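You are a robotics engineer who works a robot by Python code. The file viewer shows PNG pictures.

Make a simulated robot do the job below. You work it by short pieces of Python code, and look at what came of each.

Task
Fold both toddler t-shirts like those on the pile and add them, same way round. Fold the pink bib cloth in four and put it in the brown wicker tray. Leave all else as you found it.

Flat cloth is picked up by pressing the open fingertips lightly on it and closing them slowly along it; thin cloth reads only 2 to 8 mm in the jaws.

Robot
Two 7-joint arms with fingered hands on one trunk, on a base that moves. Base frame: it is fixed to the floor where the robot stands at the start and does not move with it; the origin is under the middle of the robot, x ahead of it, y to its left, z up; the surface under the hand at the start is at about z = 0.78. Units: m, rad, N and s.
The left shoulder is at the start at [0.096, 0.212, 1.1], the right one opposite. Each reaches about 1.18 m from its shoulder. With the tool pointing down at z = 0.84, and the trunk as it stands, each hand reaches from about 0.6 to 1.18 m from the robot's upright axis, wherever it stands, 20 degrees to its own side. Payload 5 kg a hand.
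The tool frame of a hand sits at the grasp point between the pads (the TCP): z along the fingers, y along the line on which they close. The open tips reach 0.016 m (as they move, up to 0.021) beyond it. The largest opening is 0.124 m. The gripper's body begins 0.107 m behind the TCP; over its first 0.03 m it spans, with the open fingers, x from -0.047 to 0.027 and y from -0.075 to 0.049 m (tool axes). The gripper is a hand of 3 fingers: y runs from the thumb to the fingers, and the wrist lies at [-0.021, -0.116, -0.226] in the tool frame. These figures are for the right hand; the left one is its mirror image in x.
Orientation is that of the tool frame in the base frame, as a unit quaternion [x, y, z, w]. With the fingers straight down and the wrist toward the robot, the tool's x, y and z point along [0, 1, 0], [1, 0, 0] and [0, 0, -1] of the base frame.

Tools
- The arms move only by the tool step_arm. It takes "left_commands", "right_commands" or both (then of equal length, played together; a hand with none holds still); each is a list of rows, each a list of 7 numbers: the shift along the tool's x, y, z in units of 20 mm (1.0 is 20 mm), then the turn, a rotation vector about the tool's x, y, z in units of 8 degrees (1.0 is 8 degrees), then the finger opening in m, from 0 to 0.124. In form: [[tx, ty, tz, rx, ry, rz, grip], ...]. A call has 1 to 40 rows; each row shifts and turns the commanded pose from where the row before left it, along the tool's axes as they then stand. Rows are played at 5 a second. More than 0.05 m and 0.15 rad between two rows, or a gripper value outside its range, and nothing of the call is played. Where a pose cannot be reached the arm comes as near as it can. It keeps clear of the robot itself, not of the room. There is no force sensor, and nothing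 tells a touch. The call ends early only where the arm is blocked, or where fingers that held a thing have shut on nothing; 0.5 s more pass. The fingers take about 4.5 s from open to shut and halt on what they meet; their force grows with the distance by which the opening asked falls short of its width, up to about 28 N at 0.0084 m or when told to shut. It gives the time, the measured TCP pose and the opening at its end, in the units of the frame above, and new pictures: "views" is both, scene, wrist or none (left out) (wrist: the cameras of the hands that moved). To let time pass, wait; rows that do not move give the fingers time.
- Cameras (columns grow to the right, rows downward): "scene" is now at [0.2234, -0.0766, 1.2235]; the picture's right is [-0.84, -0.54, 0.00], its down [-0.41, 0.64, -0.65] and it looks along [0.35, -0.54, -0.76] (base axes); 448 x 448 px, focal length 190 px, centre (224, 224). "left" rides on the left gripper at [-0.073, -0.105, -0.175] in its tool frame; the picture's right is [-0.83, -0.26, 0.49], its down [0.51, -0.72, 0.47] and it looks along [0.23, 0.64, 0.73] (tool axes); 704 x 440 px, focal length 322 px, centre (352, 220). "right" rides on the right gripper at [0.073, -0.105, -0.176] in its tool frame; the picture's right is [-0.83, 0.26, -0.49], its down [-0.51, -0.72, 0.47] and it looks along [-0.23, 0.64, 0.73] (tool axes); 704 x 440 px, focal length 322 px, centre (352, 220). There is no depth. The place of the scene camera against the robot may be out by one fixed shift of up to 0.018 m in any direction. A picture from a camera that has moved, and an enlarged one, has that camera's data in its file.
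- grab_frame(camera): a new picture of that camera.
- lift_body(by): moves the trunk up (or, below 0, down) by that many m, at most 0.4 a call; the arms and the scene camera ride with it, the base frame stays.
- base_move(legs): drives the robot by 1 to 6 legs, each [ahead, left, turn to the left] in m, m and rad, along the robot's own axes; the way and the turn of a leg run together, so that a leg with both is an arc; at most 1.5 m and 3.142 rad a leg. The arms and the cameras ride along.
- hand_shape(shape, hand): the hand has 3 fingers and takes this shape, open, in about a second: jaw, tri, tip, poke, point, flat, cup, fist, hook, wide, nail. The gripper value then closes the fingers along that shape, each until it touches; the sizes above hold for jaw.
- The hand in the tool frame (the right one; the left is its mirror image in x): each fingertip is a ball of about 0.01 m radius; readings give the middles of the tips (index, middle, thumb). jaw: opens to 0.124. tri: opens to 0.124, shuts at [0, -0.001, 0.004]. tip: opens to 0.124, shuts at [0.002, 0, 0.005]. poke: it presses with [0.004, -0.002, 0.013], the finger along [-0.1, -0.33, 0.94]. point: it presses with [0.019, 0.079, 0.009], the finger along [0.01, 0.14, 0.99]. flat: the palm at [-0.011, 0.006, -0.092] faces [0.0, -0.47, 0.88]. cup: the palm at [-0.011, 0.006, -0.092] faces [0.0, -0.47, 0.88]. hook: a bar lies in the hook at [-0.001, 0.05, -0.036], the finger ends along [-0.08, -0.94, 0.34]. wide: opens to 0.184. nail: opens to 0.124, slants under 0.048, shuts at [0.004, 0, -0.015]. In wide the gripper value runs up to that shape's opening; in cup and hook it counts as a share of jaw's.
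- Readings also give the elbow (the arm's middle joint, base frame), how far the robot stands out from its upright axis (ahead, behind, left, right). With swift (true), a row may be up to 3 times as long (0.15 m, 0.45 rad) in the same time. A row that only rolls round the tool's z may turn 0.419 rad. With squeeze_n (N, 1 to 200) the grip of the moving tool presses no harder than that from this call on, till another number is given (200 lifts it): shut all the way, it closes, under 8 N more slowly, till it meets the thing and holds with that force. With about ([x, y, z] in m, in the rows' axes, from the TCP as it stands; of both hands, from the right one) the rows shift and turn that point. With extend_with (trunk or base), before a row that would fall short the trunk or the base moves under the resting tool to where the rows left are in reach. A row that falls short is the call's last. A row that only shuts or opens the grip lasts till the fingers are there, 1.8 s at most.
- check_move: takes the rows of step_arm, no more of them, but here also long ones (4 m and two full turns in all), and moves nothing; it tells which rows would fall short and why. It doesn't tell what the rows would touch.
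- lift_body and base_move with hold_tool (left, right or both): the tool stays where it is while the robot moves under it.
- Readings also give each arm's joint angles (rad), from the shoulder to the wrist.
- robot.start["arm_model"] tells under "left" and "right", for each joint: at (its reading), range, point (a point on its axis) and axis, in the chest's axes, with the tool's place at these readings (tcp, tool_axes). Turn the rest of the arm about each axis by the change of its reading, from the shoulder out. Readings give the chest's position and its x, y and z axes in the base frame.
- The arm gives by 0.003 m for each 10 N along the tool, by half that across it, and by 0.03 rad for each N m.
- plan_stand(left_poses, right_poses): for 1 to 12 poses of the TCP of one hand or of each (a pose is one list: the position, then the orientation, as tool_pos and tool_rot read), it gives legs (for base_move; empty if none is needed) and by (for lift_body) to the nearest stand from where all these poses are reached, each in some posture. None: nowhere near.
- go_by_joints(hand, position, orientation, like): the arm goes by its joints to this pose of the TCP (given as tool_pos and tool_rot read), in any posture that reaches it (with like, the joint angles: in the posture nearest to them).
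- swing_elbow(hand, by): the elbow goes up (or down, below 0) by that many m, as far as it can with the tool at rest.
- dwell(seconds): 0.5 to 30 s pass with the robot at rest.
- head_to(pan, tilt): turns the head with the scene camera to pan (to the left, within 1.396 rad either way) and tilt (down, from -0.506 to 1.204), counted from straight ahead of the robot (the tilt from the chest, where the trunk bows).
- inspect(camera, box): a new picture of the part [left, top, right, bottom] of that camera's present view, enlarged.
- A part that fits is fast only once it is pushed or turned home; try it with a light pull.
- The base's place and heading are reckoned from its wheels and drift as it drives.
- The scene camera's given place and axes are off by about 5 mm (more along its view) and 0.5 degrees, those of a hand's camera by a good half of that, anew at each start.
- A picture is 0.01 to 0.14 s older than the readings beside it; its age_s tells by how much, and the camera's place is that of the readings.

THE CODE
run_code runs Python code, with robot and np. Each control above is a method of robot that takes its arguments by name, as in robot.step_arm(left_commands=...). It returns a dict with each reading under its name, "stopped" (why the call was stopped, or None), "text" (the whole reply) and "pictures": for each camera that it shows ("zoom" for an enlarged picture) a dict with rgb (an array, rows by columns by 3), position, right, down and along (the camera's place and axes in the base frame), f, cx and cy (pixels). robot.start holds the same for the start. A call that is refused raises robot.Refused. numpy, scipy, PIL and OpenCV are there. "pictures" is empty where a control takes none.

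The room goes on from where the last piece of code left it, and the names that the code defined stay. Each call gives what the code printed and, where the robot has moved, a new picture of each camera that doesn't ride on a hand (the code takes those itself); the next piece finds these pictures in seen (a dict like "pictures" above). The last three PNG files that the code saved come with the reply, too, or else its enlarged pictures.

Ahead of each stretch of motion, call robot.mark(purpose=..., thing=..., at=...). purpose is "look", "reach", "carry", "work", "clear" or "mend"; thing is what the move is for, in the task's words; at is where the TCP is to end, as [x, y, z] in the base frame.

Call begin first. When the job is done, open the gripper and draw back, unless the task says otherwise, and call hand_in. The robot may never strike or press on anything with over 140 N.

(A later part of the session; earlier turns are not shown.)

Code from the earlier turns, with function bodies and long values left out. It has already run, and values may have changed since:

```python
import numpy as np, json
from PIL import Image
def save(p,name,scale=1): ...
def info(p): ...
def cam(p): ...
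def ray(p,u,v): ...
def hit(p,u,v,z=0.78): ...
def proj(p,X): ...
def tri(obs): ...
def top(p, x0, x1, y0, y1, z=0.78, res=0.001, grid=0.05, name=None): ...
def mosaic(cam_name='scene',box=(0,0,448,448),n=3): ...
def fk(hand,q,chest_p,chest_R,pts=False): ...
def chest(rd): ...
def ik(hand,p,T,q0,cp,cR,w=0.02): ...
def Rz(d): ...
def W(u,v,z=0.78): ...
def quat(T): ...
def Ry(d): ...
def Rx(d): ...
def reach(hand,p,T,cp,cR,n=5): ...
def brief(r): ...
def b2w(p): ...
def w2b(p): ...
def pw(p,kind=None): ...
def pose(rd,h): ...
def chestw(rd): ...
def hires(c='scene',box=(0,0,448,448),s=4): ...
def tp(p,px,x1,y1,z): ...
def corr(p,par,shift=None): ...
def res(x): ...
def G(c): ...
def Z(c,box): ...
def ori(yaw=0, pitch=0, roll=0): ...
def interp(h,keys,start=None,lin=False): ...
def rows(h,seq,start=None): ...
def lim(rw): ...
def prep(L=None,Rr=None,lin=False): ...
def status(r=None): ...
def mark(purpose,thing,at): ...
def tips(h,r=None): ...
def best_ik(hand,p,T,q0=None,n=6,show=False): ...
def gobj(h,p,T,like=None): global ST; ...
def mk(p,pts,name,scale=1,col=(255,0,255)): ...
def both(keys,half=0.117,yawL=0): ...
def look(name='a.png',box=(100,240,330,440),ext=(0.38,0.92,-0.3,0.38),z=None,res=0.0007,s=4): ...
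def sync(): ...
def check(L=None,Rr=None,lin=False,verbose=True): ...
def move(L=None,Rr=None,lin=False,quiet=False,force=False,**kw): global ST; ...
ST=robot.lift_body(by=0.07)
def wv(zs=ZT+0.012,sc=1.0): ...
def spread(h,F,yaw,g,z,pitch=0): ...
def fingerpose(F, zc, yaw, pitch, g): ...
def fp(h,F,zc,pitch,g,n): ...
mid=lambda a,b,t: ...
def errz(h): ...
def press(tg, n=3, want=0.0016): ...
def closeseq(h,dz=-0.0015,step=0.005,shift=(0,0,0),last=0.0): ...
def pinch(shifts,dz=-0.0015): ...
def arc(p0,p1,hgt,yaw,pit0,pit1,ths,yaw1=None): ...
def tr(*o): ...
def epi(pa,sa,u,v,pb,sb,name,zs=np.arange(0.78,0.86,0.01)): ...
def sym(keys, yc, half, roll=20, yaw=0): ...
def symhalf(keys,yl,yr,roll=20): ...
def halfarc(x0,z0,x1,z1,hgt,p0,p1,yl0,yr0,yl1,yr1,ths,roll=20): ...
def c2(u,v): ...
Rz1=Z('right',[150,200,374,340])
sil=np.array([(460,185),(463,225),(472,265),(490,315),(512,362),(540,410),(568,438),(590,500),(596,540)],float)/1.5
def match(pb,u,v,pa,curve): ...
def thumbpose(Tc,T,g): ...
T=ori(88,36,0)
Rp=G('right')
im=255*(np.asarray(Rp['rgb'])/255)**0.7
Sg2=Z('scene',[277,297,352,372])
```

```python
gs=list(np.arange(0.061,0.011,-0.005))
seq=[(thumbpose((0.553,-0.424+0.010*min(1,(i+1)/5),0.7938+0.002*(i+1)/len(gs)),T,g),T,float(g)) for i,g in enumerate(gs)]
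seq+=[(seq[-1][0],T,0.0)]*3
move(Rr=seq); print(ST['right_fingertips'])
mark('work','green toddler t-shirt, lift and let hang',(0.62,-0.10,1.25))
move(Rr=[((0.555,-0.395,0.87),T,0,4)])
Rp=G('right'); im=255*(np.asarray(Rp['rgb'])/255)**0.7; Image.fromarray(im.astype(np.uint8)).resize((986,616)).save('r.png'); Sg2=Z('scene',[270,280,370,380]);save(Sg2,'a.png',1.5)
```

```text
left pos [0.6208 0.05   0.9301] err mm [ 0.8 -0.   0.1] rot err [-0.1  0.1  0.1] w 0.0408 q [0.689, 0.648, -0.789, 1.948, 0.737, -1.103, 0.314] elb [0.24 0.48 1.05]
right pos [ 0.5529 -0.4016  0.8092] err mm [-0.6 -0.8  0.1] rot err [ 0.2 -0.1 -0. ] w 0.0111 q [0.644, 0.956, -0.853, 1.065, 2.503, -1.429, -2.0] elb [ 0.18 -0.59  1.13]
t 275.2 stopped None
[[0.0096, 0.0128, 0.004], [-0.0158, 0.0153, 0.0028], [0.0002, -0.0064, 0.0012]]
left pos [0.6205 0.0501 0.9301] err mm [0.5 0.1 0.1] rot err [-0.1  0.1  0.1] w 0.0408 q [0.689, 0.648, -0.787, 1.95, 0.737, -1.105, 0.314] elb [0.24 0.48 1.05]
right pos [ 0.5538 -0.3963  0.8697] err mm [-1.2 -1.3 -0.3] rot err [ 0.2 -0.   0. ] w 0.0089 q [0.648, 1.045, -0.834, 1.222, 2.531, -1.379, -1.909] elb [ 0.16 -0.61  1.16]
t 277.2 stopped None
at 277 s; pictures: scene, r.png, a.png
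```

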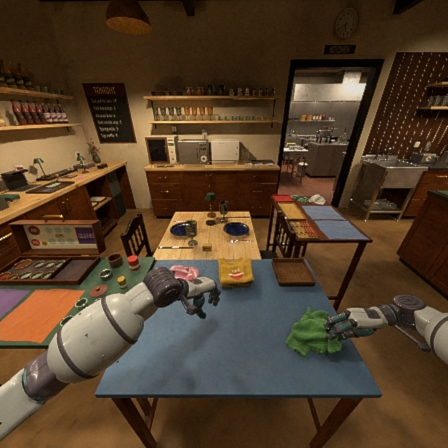

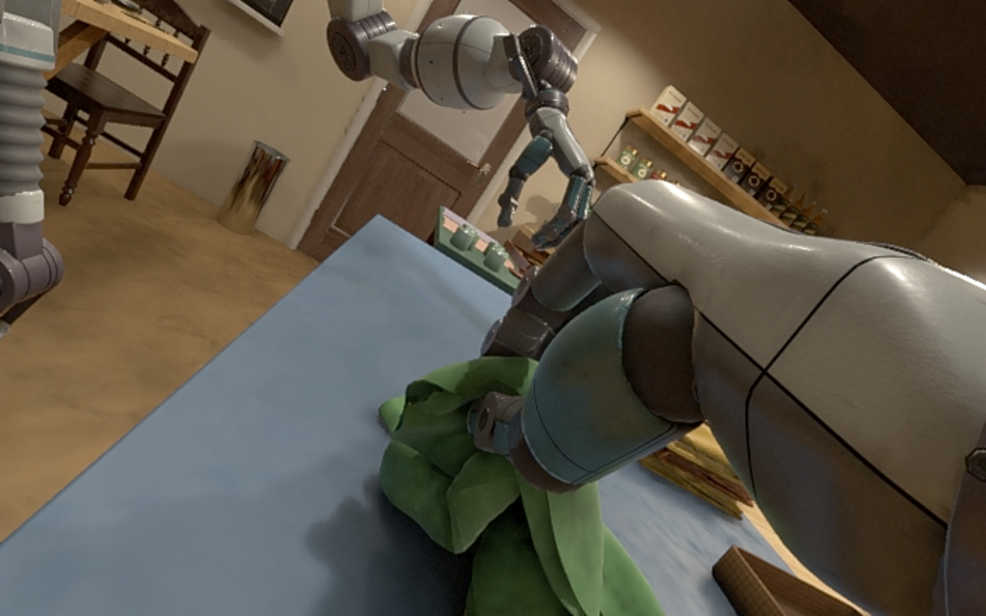

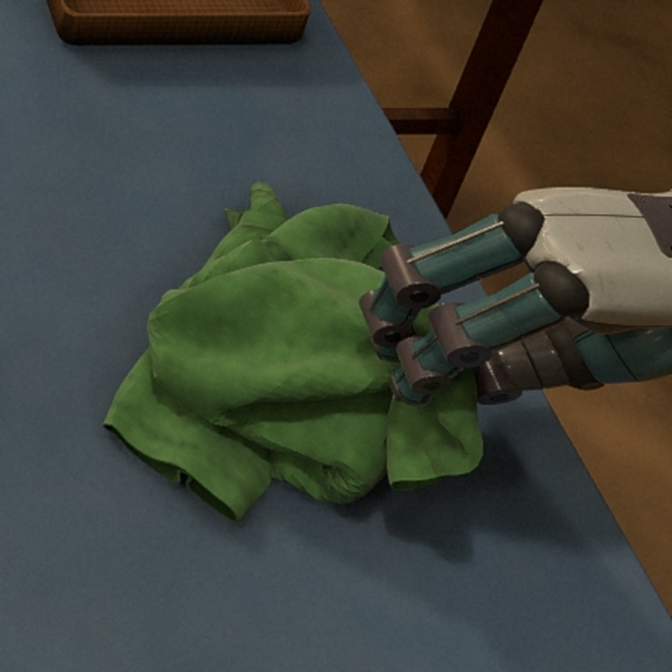

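```python
Rr=[((0.58,-0.36,1.05),ori(70,25),0,7),((0.64,-0.25,1.22),ori(45,15),0,8),((0.68,-0.09,1.27),ori(15,10),0,7)]
L=[((0.60,0.20,0.98),ori(-45,15,0),0.05,22)]
move(L,Rr)
Lp=G('left');save(Lp,'l.png',1.3); Sg2=hires('scene',[170,170,310,340],5);save(Sg2,'a.png',1.2)
```

```text
left pos [0.6016 0.2007 0.9802] err mm [1.6 0.7 0.2] rot err [ 0.1  0.2 -0.1] w 0.0502 q [0.571, 1.023, -0.648, 2.039, 1.127, -0.763, -0.08] elb [0.15 0.61 1.14]
right pos [ 0.68   -0.0909  1.2699] err mm [ 0.  -0.9 -0.1] rot err [ 0.   0.1 -0.2] w 0.0086 q [1.468, 0.773, -1.052, 2.049, 0.92, -1.447, 0.883] elb [ 0.37 -0.52  1.3 ]
t 282.9 stopped None
at 287 s; pictures: scene, l.png, a.png
```

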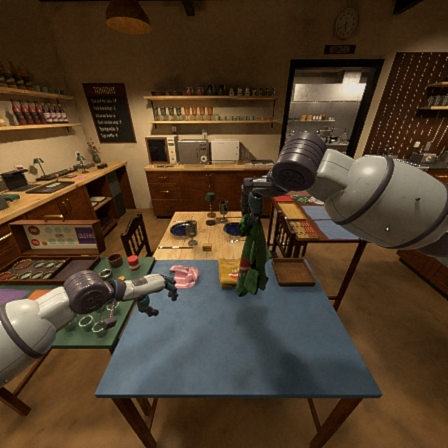

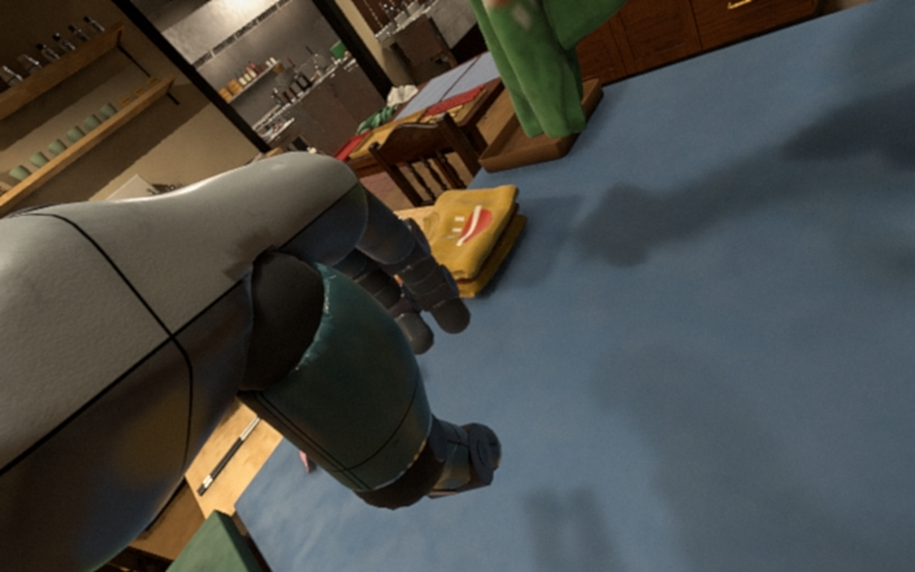

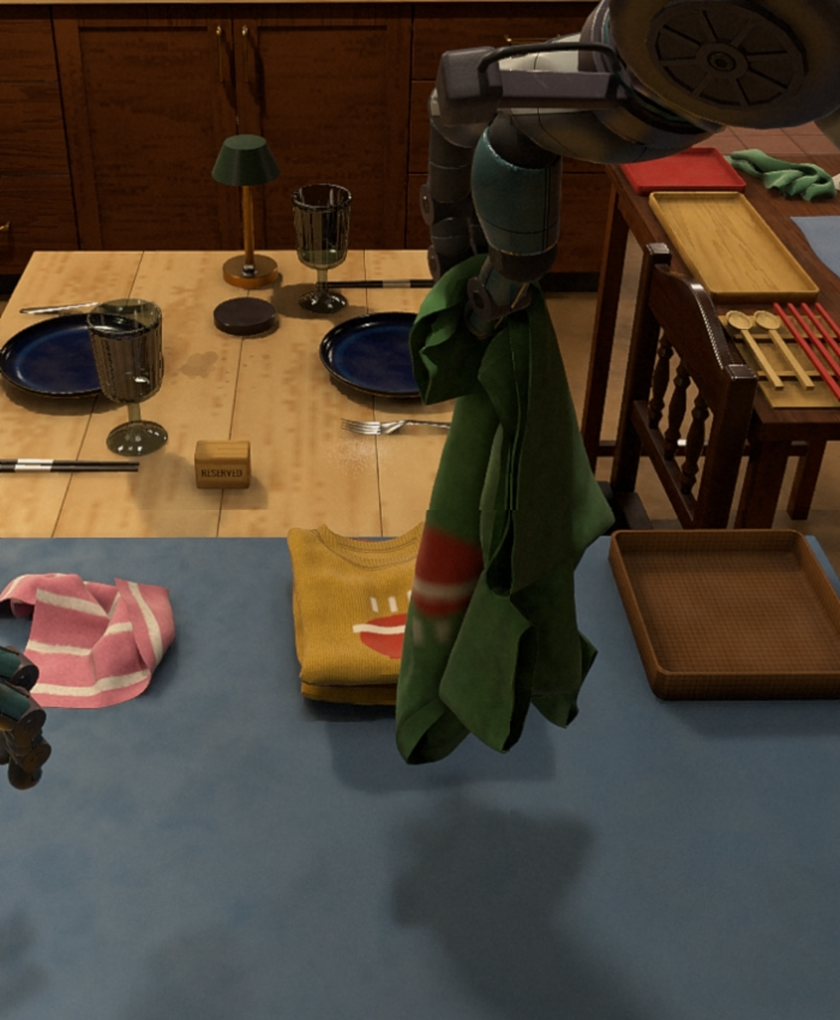

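```python
def bright(p,name,g=0.55,scale=1.0):
    im=255*(np.asarray(p['rgb'])/255.)**g; im=Image.fromarray(im.astype(np.uint8))
    im.resize((int(im.width*scale),int(im.height*scale)),Image.LANCZOS).save(name)
Sh=hires('scene',[228,202,282,302],6); bright(Sh,'a.png',0.5,1.9)
Rp=G('right'); bright(Rp,'r.png',0.6,1.4)
```

```text
at 287 s; pictures: a.png, r.png
```

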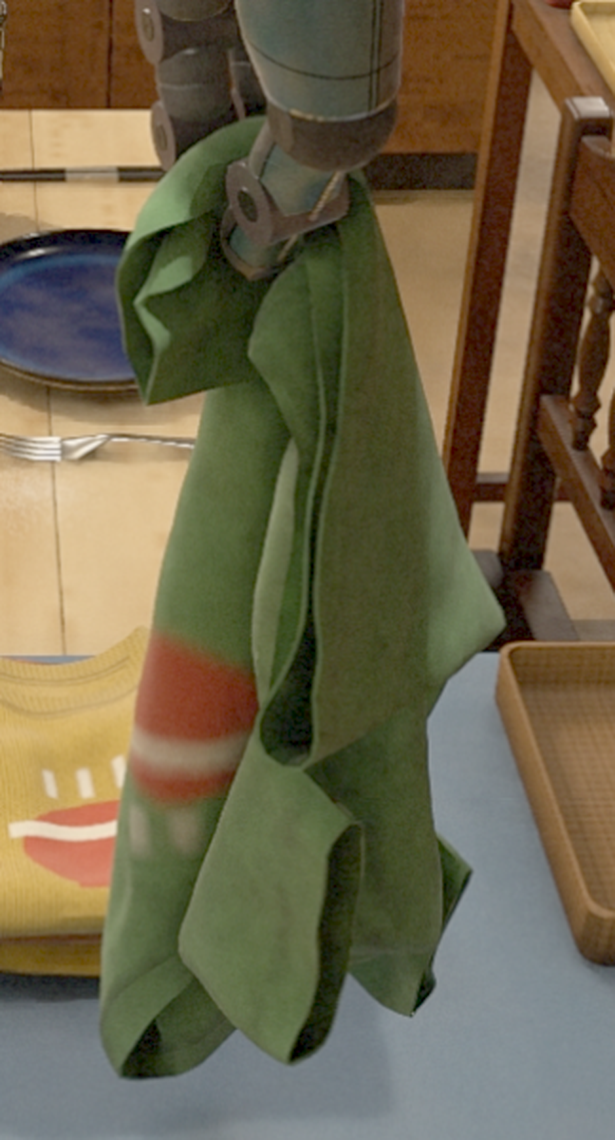

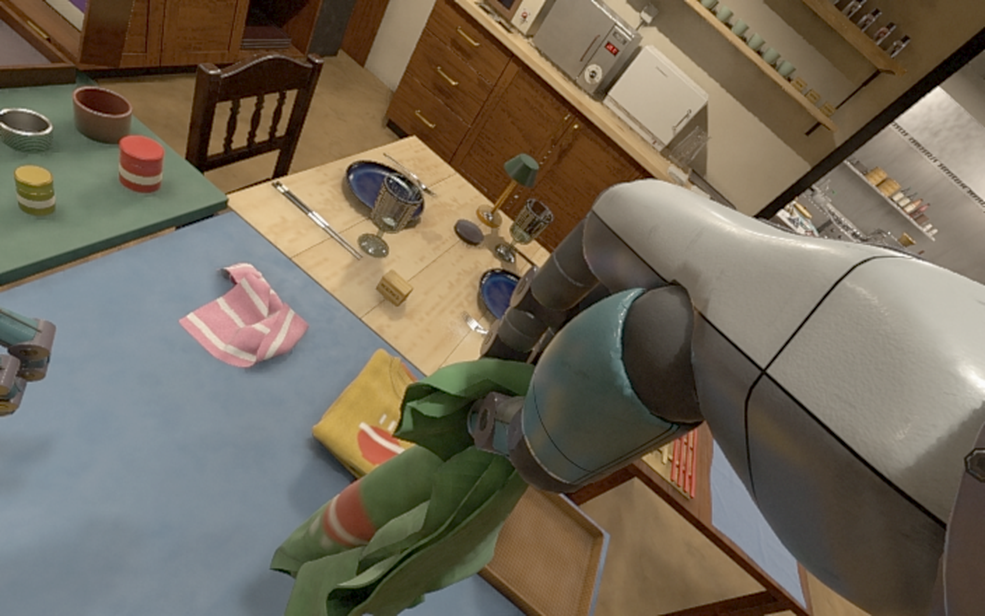

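```python
Rz2=Z('right',[260,240,388,340]); bright(Rz2,'r.png',0.55,1.3)
pR,TR=pose(ST,'right')
for nm,a,b in[('B',(150,402),(393,436)),('bend',(130,243),(408,387)),('side',(250,378),(442,455)),("A'",(290,765),(345,585))]:
    X=tr((Sh,1.9,*a),(Rp,1.4,*b)); print(nm,'tool',(TR.T@(X-pR)).round(3))
```

```text
[ 0.6631 -0.0643  1.2188] [0.0005 0.0005]
B tool [ 0.03  -0.018  0.049]
[ 0.6453 -0.0547  1.2793] [0.0012 0.0012]
bend tool [ 0.044 -0.022 -0.013]
[ 0.6719 -0.0919  1.2206] [0.0016 0.0016]
side tool [ 0.001 -0.016  0.047]
[ 0.6321 -0.1041  1.1137] [0.0023 0.0023]
A' tool [-0.001 -0.076  0.145]
at 287 s; pictures: r.png
```

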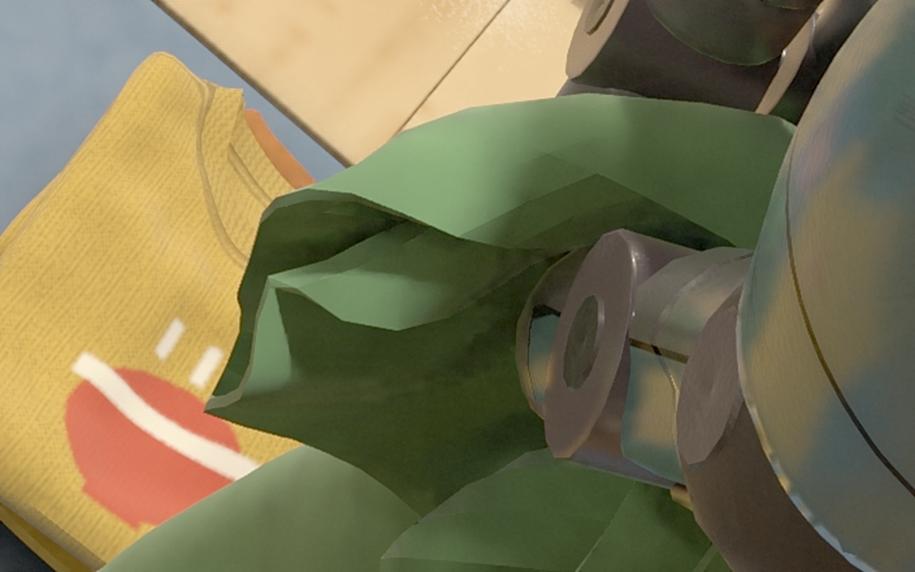

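```python
mark('reach','green toddler t-shirt, left hem corner',(0.66,-0.05,1.23))
Rr=[((0.68,-0.10,1.24),ori(0,5,45),0,12)]
L=[((0.64,0.14,1.12),ori(-20,8,-35),0.045,6),((0.66,0.05,1.215),ori(0,0,-65),0.04,7)]
move(L,Rr)
Lp=G('left');Rp=G('right');bright(Lp,'l.png',0.6,1.3);bright(Rp,'r.png',0.6,1.3); Sh=hires('scene',[215,205,290,310],6); bright(Sh,'a.png',0.5,1.5)
```

```text
left pos [0.6613 0.0504 1.2151] err mm [1.3 0.4 0.1] rot err [-0.2  0.4  0.1] w 0.0405 q [0.728, 0.717, -0.471, 2.032, 1.166, -0.878, 1.176] elb [0.24 0.51 1.09]
right pos [ 0.6797 -0.1017  1.2397] err mm [-0.3 -1.7 -0.3] rot err [ 0.1 -0.1  0. ] w 0.0089 q [1.093, 0.941, -0.803, 2.035, 1.134, -0.922, 1.197] elb [ 0.27 -0.58  1.22]
t 290.2 stopped None
at 291 s; pictures: scene, l.png, r.png, a.png
```

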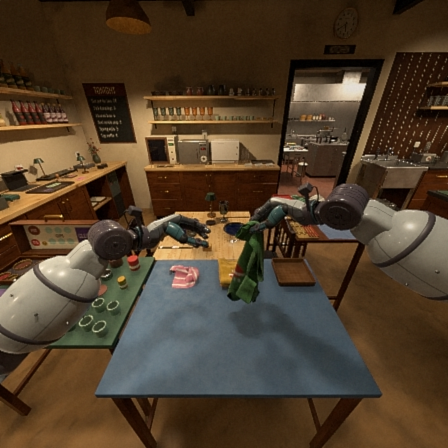

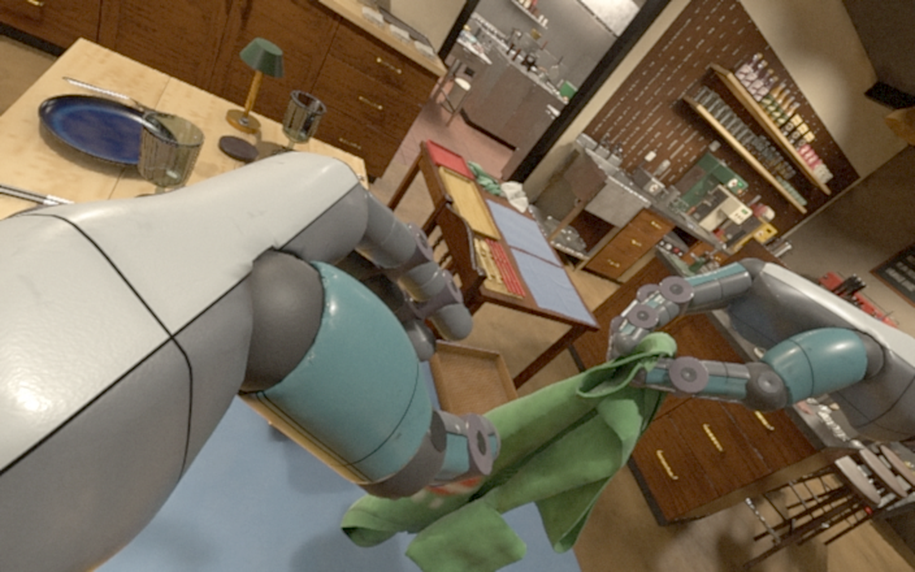

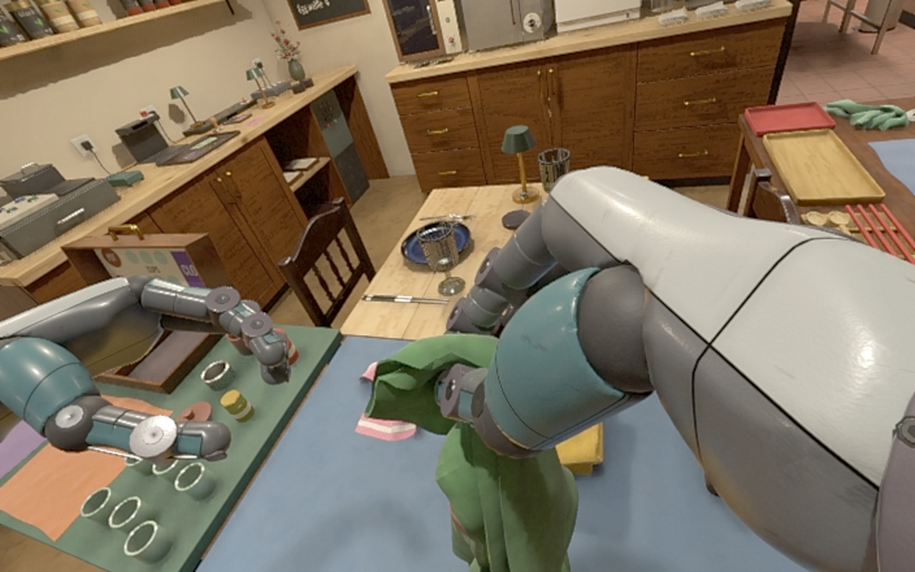

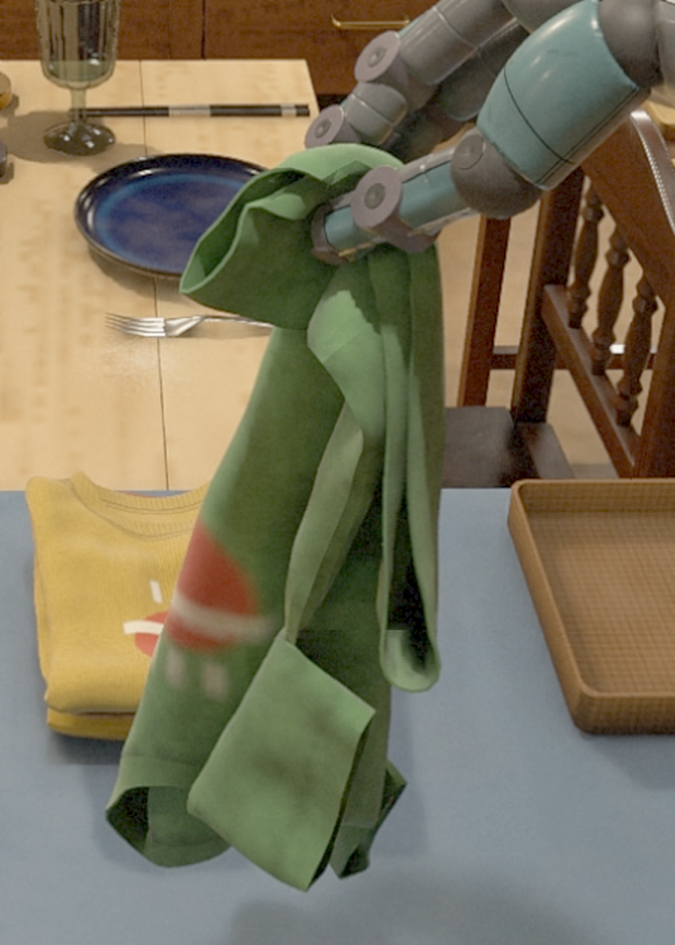

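```python
B_=tr((Sh,1.5,182,290),(Rp,1.3,367,416),(Lp,1.3,580,393))
tr((Sh,1.5,275,326),(Rp,1.3,440,433)); tr((Sh,1.5,262,172),(Rp,1.3,379,362)); tr((Sh,1.5,410,690),(Lp,1.3,562,551))
print(tips('right').round(3))
T=ori(0,0,-72)
tgt=B_+np.array([0.002,-0.017,0.002])
check(L=[(tgt+[0,0.04,0.008],T,0.036,3),(tgt,T,0.036,3),(tgt,T,0,1)])
```

```text
[ 0.6596 -0.0457  1.2202] [0.001  0.0001 0.0009]
[ 0.668  -0.0809  1.1993] [0.0009 0.0009]
[ 0.6609 -0.0716  1.2681] [0.0005 0.0005]
[ 0.5996 -0.1266  1.0903] [0. 0.]
[[ 0.692 -0.095  1.243]
 [ 0.695 -0.11   1.227]
 [ 0.673 -0.101  1.238]]
rows 7 {'left': (0.0293, 0.041)} every row is in reach
at 291 s; pictures: scene
```

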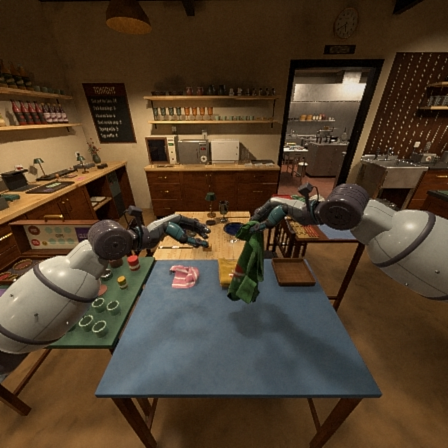

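```python
tgt=np.array([0.6625,-0.060,1.2235])
move(L=[(tgt+[0,0.045,0.006],T,0.034,3),(tgt,T,0.032,4)],quiet=True)
Lp=G('left');Rp=G('right');bright(Lp,'l.png',0.6,1.0)
pinch({'left':(0,0,0)},dz=0)
Rp=G('right');bright(Rp,'r.png',0.6,1.3); Sh=Z('scene',[215,200,290,275]); bright(Sh,'a.png',0.5,1.5)
```

```text
left pos [ 0.6639 -0.0601  1.2243] err mm [ 1.4 -0.1  0.8] rot err [-0.   0.2 -0.1] w 0.0065 q [0.754, 0.513, -0.553, 2.021, 0.955, -0.85, 1.326] elb [0.28 0.43 1.04]
right pos [ 0.6803 -0.1009  1.24  ] err mm [ 0.3 -0.9  0. ] rot err [ 0.  -0.2  0.1] w 0.0089 q [1.096, 0.939, -0.801, 2.035, 1.134, -0.925, 1.197] elb [ 0.27 -0.58  1.22]
t 296.0 stopped None
left [[-0.0095, 0.0132, 0.0051], [0.0149, 0.0084, 0.0021], [-0.0013, -0.0041, 0.0007]]
at 296 s; pictures: scene, l.png, r.png, a.png
```

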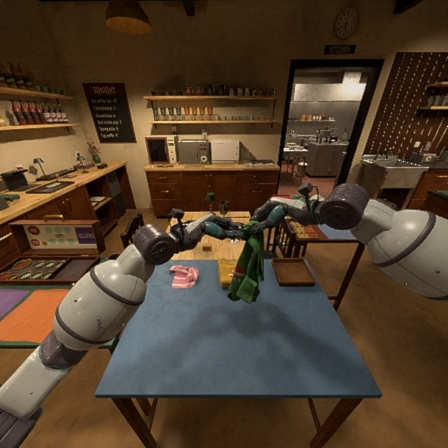

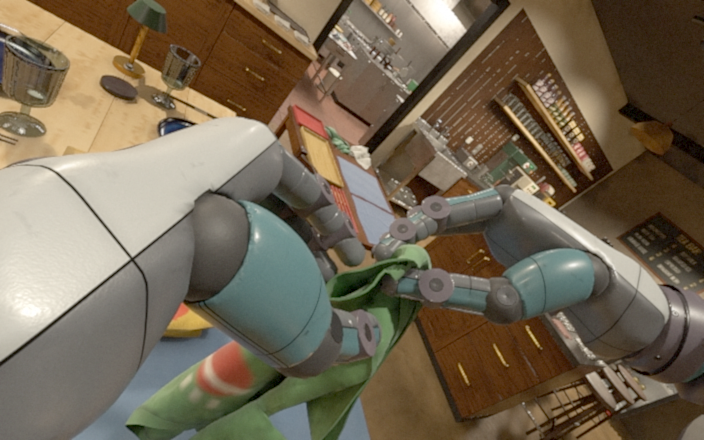

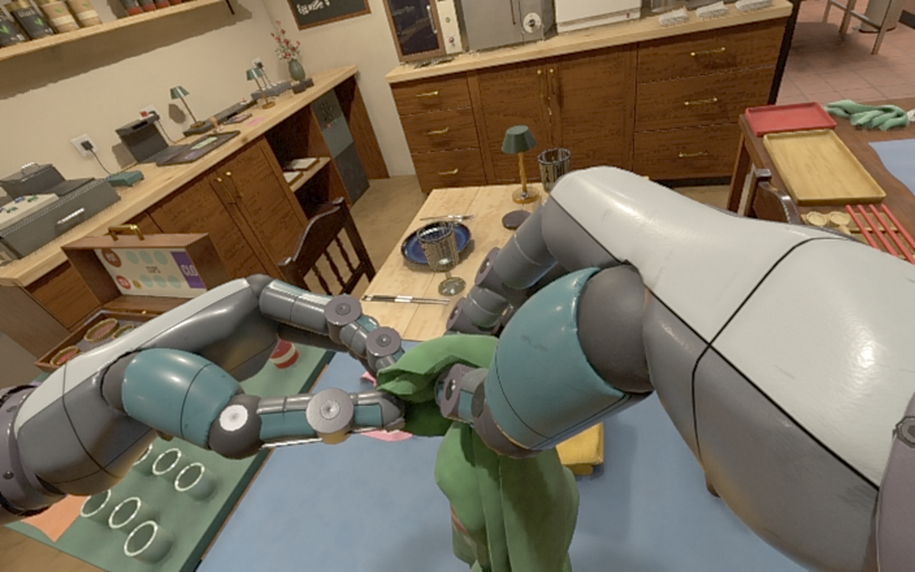

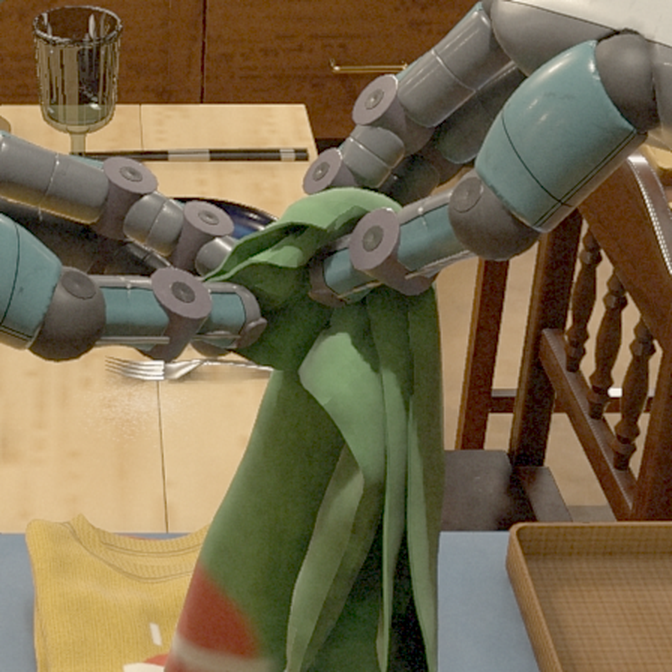

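```python
mark('reach','green toddler t-shirt, right hem corner',(0.62,-0.05,1.02))
Rr=[((0.68,-0.103,1.242),None,0.03,5),((0.68,-0.13,1.265),None,0.05,4),((0.67,-0.22,1.27),ori(0,5,55),0.055,4),((0.65,-0.25,1.12),ori(0,3,70),0.055,8)]
L=[((0.6625,-0.060,1.2235),None,0,7),((0.66,-0.02,1.25),ori(0,0,-60),0,5),((0.66,0.05,1.29),ori(0,0,-35),0,9)]
try: move(L,Rr)
except RuntimeError as e: print(e)
Lp=G('left');Rp=G('right');bright(Lp,'l.png',0.6,1.0);bright(Rp,'r.png',0.6,1.3); Sh=hires('scene',[165,195,255,325],6); bright(Sh,'a.png',0.5,1.3)
```

```text
left pos [0.6621 0.0501 1.2911] err mm [2.1 0.1 1.1] rot err [-0.3  0.1  0.1] w 0.003 q [1.164, 0.688, -0.656, 2.039, 1.058, -1.422, 1.216] elb [0.35 0.5  1.2 ]
right pos [ 0.6502 -0.2509  1.1212] err mm [ 0.2 -0.9  1.2] rot err [ 0.3  0.1 -0.1] w 0.0537 q [0.487, 1.103, -0.471, 1.84, 2.11, -0.511, 0.288] elb [ 0.12 -0.63  1.17]
t 301.2 stopped None
at 302 s; pictures: scene, l.png, r.png, a.png
```

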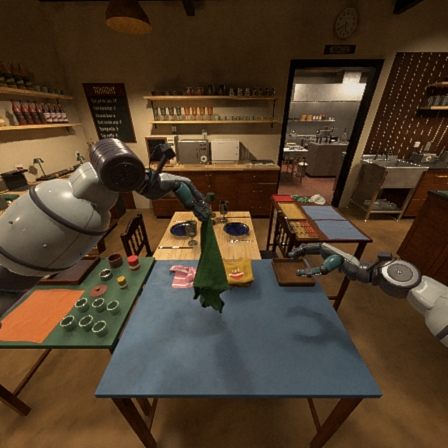

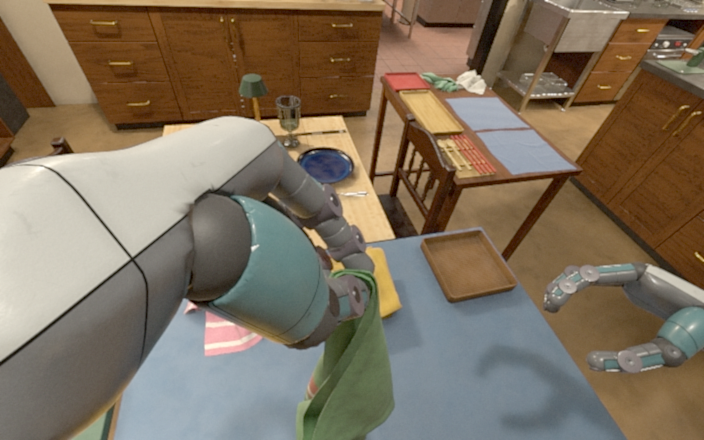

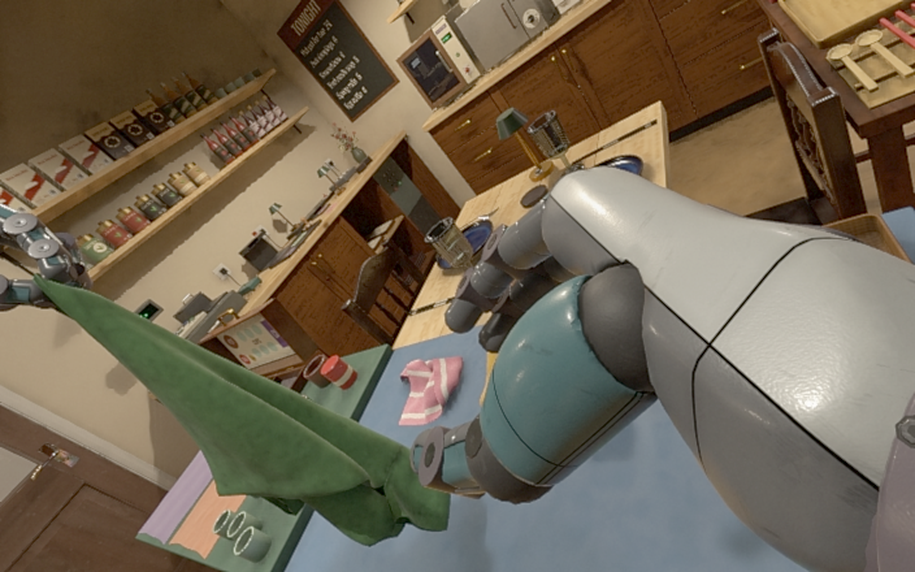

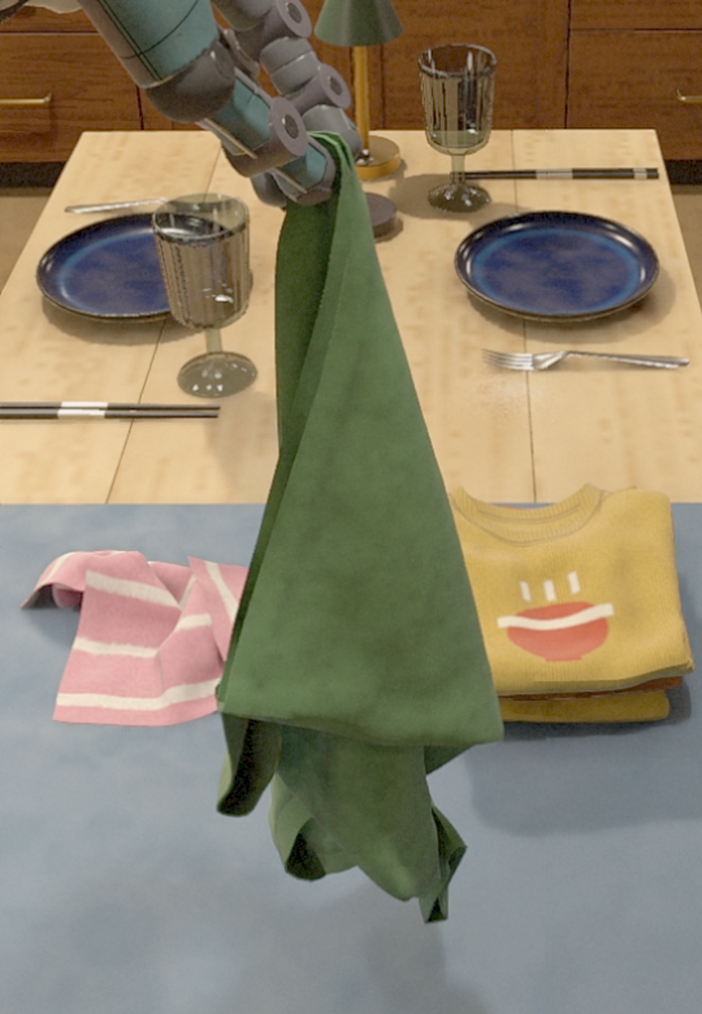

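```python
for uv in[(218,706),(502,738),(235,812),(310,878),(437,920),(285,470)]: 
    epi(Sh,1.3,*uv,Rp,1.3,'r.png',zs=np.arange(0.80,1.2,0.02)); epi(Sh,1.3,*uv,Lp,1.0,'l.png',zs=np.arange(0.80,1.2,0.02))
```

```text
at 302 s; pictures: r.png, l.png
```

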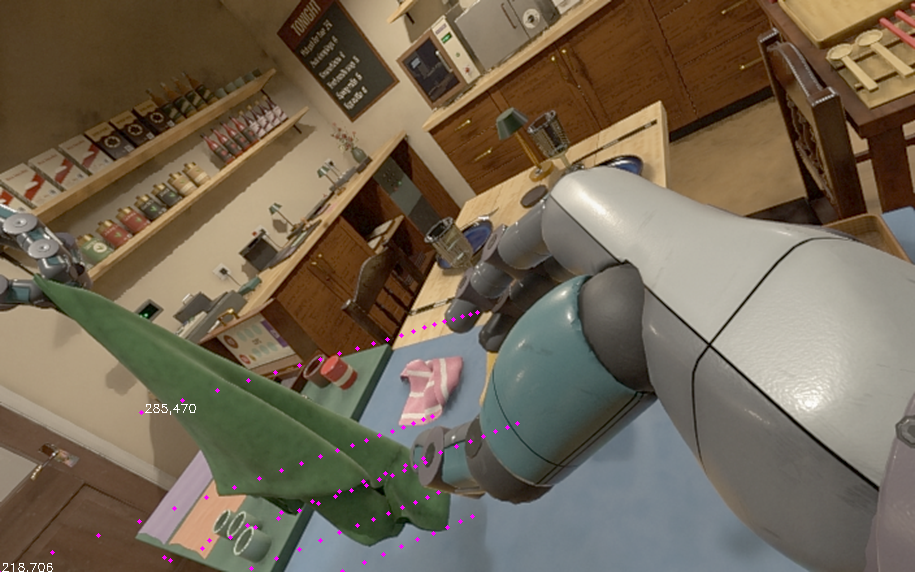

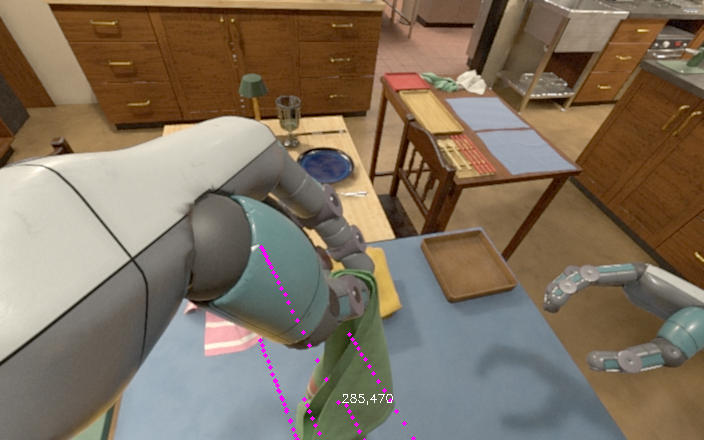

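```python
A2=tr((Sh,1.3,218,706),(Rp,1.3,220,494)); F2=tr((Sh,1.3,502,738),(Rp,1.3,382,487),(Lp,1,394,408))
d=F2-A2; print(np.degrees(np.arctan2(d[1],d[0])))
def hand_dir(zdir_deg,elev=0):
    # right hand, index on top, fingers pointing along heading zdir, elev up
    z=Rz(zdir_deg)@Ry(-elev)@np.array([1.,0,0]); y=Rz(zdir_deg)@np.array([0,-1.,0]); return np.array([np.cross(y,z),y,z]).T
for al,rl in[(45,-35),(60,-20),(75,-20),(90,-10)]:
    for pos in[(0.68,-0.05,1.29),(0.72,-0.15,1.29)]:
        c,q,e,er=best_ik('left',np.array(pos),ori(al,0,rl),q0=np.array(ST['left_joint angles'])); print(al,pos,q.round(2),round(e,4),round(er,3))
for zd in(0,-20,-40):
    for pos in[(0.62,-0.02,1.02),(0.66,-0.12,1.02)]:
        c,q,e,er=best_ik('right',np.array(pos),hand_dir(zd,-15),q0=np.array(ST['right_joint angles'])); print(zd,pos,q.round(2),round(e,4),round(er,3))
```

```text
[0.6038 0.092  1.0701] [0.0007 0.0007]
[ 0.6496 -0.0333  0.9876] [0.0091 0.0059 0.0085]
-69.94169265049018
45 (0.68, -0.05, 1.29) [ 1.89  0.51 -1.59  2.03  0.9  -1.63  2.49] 0.0 0.0
45 (0.72, -0.15, 1.29) [ 1.88  0.28 -1.59  1.79  0.89 -1.62  2.48] 0.0 0.0
60 (0.68, -0.05, 1.29) [ 2.2   0.29 -1.89  1.81  1.36 -1.65  2.6 ] 0.0 0.0
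60 (0.72, -0.15, 1.29) [ 2.15  0.08 -1.87  1.53  1.37 -1.65  2.55] 0.0 0.0
75 (0.68, -0.05, 1.29) [ 2.27  0.18 -2.    1.71  1.55 -1.69  2.8 ] 0.0 0.0
75 (0.72, -0.15, 1.29) [ 2.2  -0.03 -1.95  1.41  1.54 -1.72  2.72] 0.0 0.0
90 (0.68, -0.05, 1.29) [ 2.31  0.05 -2.11  1.47  1.87 -1.76  2.79] 0.0 0.0
90 (0.72, -0.15, 1.29) [ 2.19 -0.15 -2.04  1.12  1.82 -1.86  2.69] 0.0 0.0
0 (0.62, -0.02, 1.02) [ 0.21 -0.05 -0.68  1.91  1.87  1.47 -0.63] 0.0 0.0
0 (0.66, -0.12, 1.02) [ 0.22  0.05 -0.51  1.96  2.01  1.35 -0.68] 0.0 0.0
-20 (0.62, -0.02, 1.02) [ 0.3  -0.21 -0.65  1.7   1.66  1.73 -0.52] 0.0 0.0
-20 (0.66, -0.12, 1.02) [ 0.31 -0.11 -0.51  1.76  1.77  1.61 -0.57] 0.0 0.0
-40 (0.62, -0.02, 1.02) [ 0.42 -0.36 -0.53  1.44  1.52  1.97 -0.4 ] 0.0 0.0
-40 (0.66, -0.12, 1.02) [ 0.43 -0.26 -0.41  1.52  1.59  1.85 -0.45] 0.0 0.0
at 302 s; pictures: none, as the robot has not moved
```

```python
L=[((0.71,-0.03,1.29),ori(62,0,-22),0,14)]
Rr=[((0.59,-0.17,1.08),hand_dir(45,-18),0.05,6),((0.545,-0.05,1.075),hand_dir(-5,-12),0.045,8)]
move(L,Rr)
Lp=G('left');Rp=G('right');bright(Lp,'l.png',0.6,1.0);bright(Rp,'r.png',0.6,1.3); Sh=hires('scene',[185,195,275,325],6); bright(Sh,'a.png',0.5,1.3)
```

```text
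left pos [ 0.7125 -0.0299  1.2897] err mm [ 2.5  0.1 -0.3] rot err [-0.   0.4 -0.2] w 0.003 q [1.782, 0.353, -1.414, 1.766, 0.96, -2.007, 2.409] elb [0.47 0.34 1.42]
right pos [ 0.5449 -0.0522  1.0756] err mm [-0.1 -2.2  0.6] rot err [ 0.1  0.  -0.1] w 0.0451 q [0.162, 0.002, -0.756, 2.114, -1.377, -1.613, 2.454] elb [ 0.05 -0.19  0.9 ]
t 308.4 stopped None
at 311 s; pictures: scene, l.png, r.png, a.png
```

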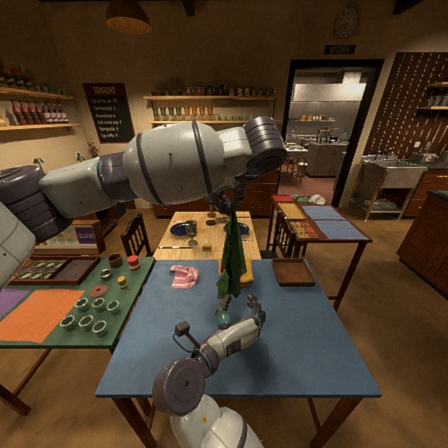

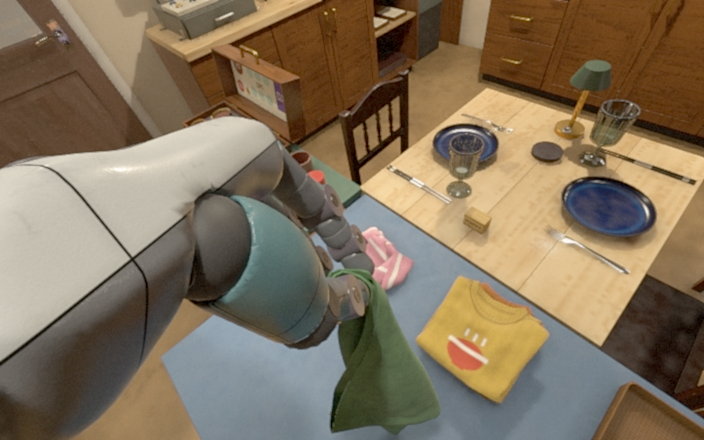

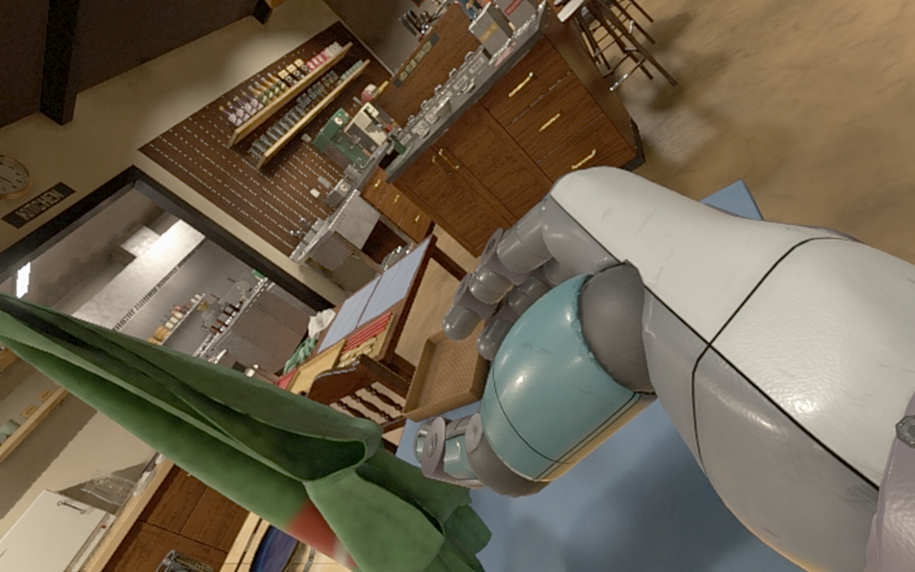

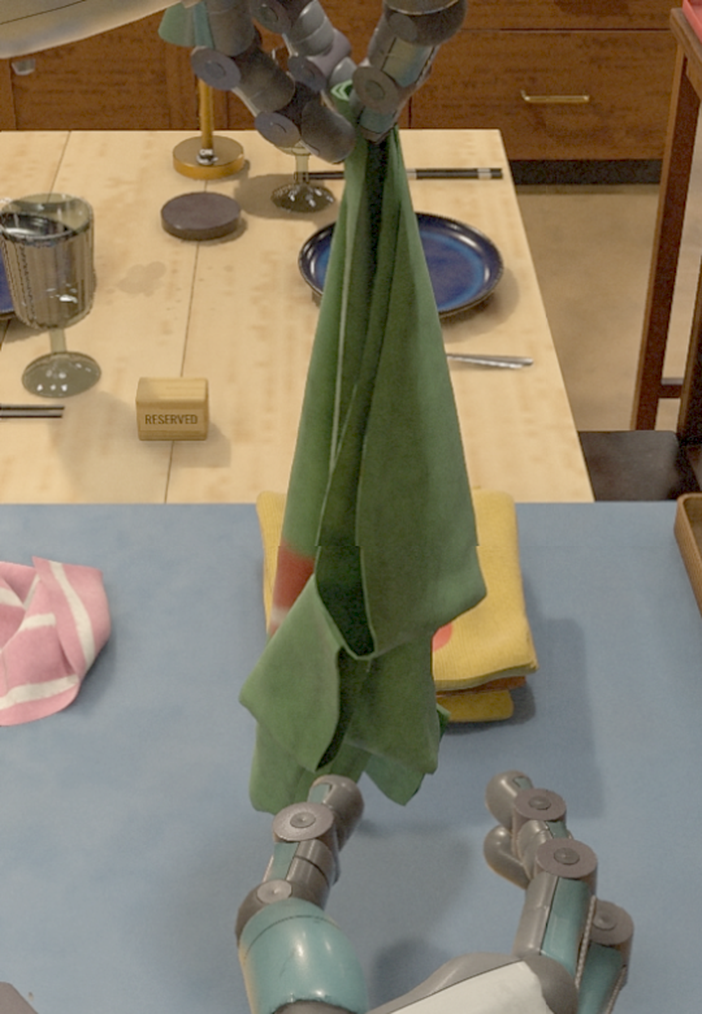

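```python
A2=tr((Sh,1.3,365,657),(Rp,1.3,365,450),(Lp,1,332,432)); F2=tr((Sh,1.3,484,596),(Lp,1,439,415))
tr((Sh,1.3,318,585),(Rp,1.3,303,484))
Rz2=Z('right',[170,270,330,400]); bright(Rz2,'r.png',0.5,1.3)
Lz2=Z('left',[300,340,460,440]); bright(Lz2,'l.png',0.5,1.0)
```

```text
[ 0.6371 -0.0346  1.067 ] [0.0027 0.0023 0.0005]
[ 0.7429 -0.1026  1.    ] [0.001 0.001]
[ 0.6639 -0.0123  1.0846] [0.0042 0.0042]
at 311 s; pictures: r.png, l.png
```

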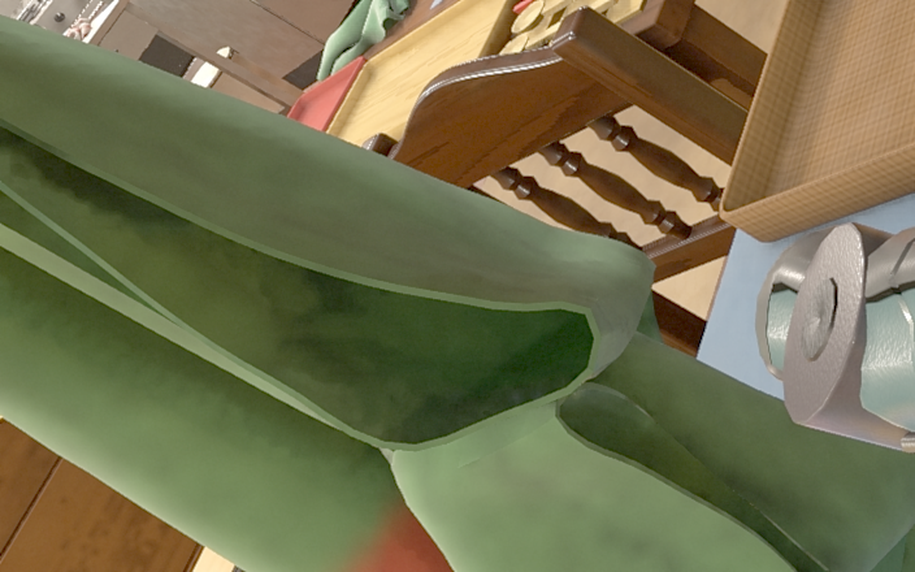

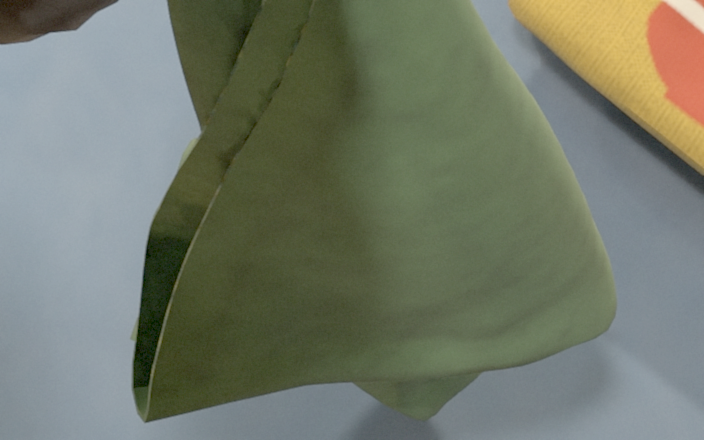

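```python
T=hand_dir(-12,-8)
move(Rr=[((0.60,-0.028,1.082),T,0.056,3),((0.652,-0.036,1.079),T,0.056,4)],quiet=True)
Lp=G('left');bright(Lp,'l.png',0.6,1.0)
pinch({'right':(0.001,-0.003,0)},dz=0)
Rp=G('right');bright(Rp,'r.png',0.6,1.3); Sh=hires('scene',[195,225,275,315],6); bright(Sh,'a.png',0.5,1.3)
```

```text
left pos [ 0.7123 -0.03    1.2899] err mm [ 2.3  0.  -0.1] rot err [-0.   0.4 -0.2] w 0.003 q [1.782, 0.353, -1.414, 1.766, 0.96, -2.007, 2.409] elb [0.47 0.34 1.42]
right pos [ 0.6532 -0.0401  1.0791] err mm [ 0.2 -1.1  0.1] rot err [ 0.1  0.1 -0. ] w 0.0 q [0.442, -0.012, -0.766, 1.806, -1.304, -1.745, 2.613] elb [ 0.18 -0.18  0.93]
t 319.1 stopped None
right [[0.0093, 0.0012, 0.0051], [-0.0157, 0.003, 0.004], [-0.001, -0.0105, 0.0044]]
at 319 s; pictures: scene, l.png, r.png, a.png
```

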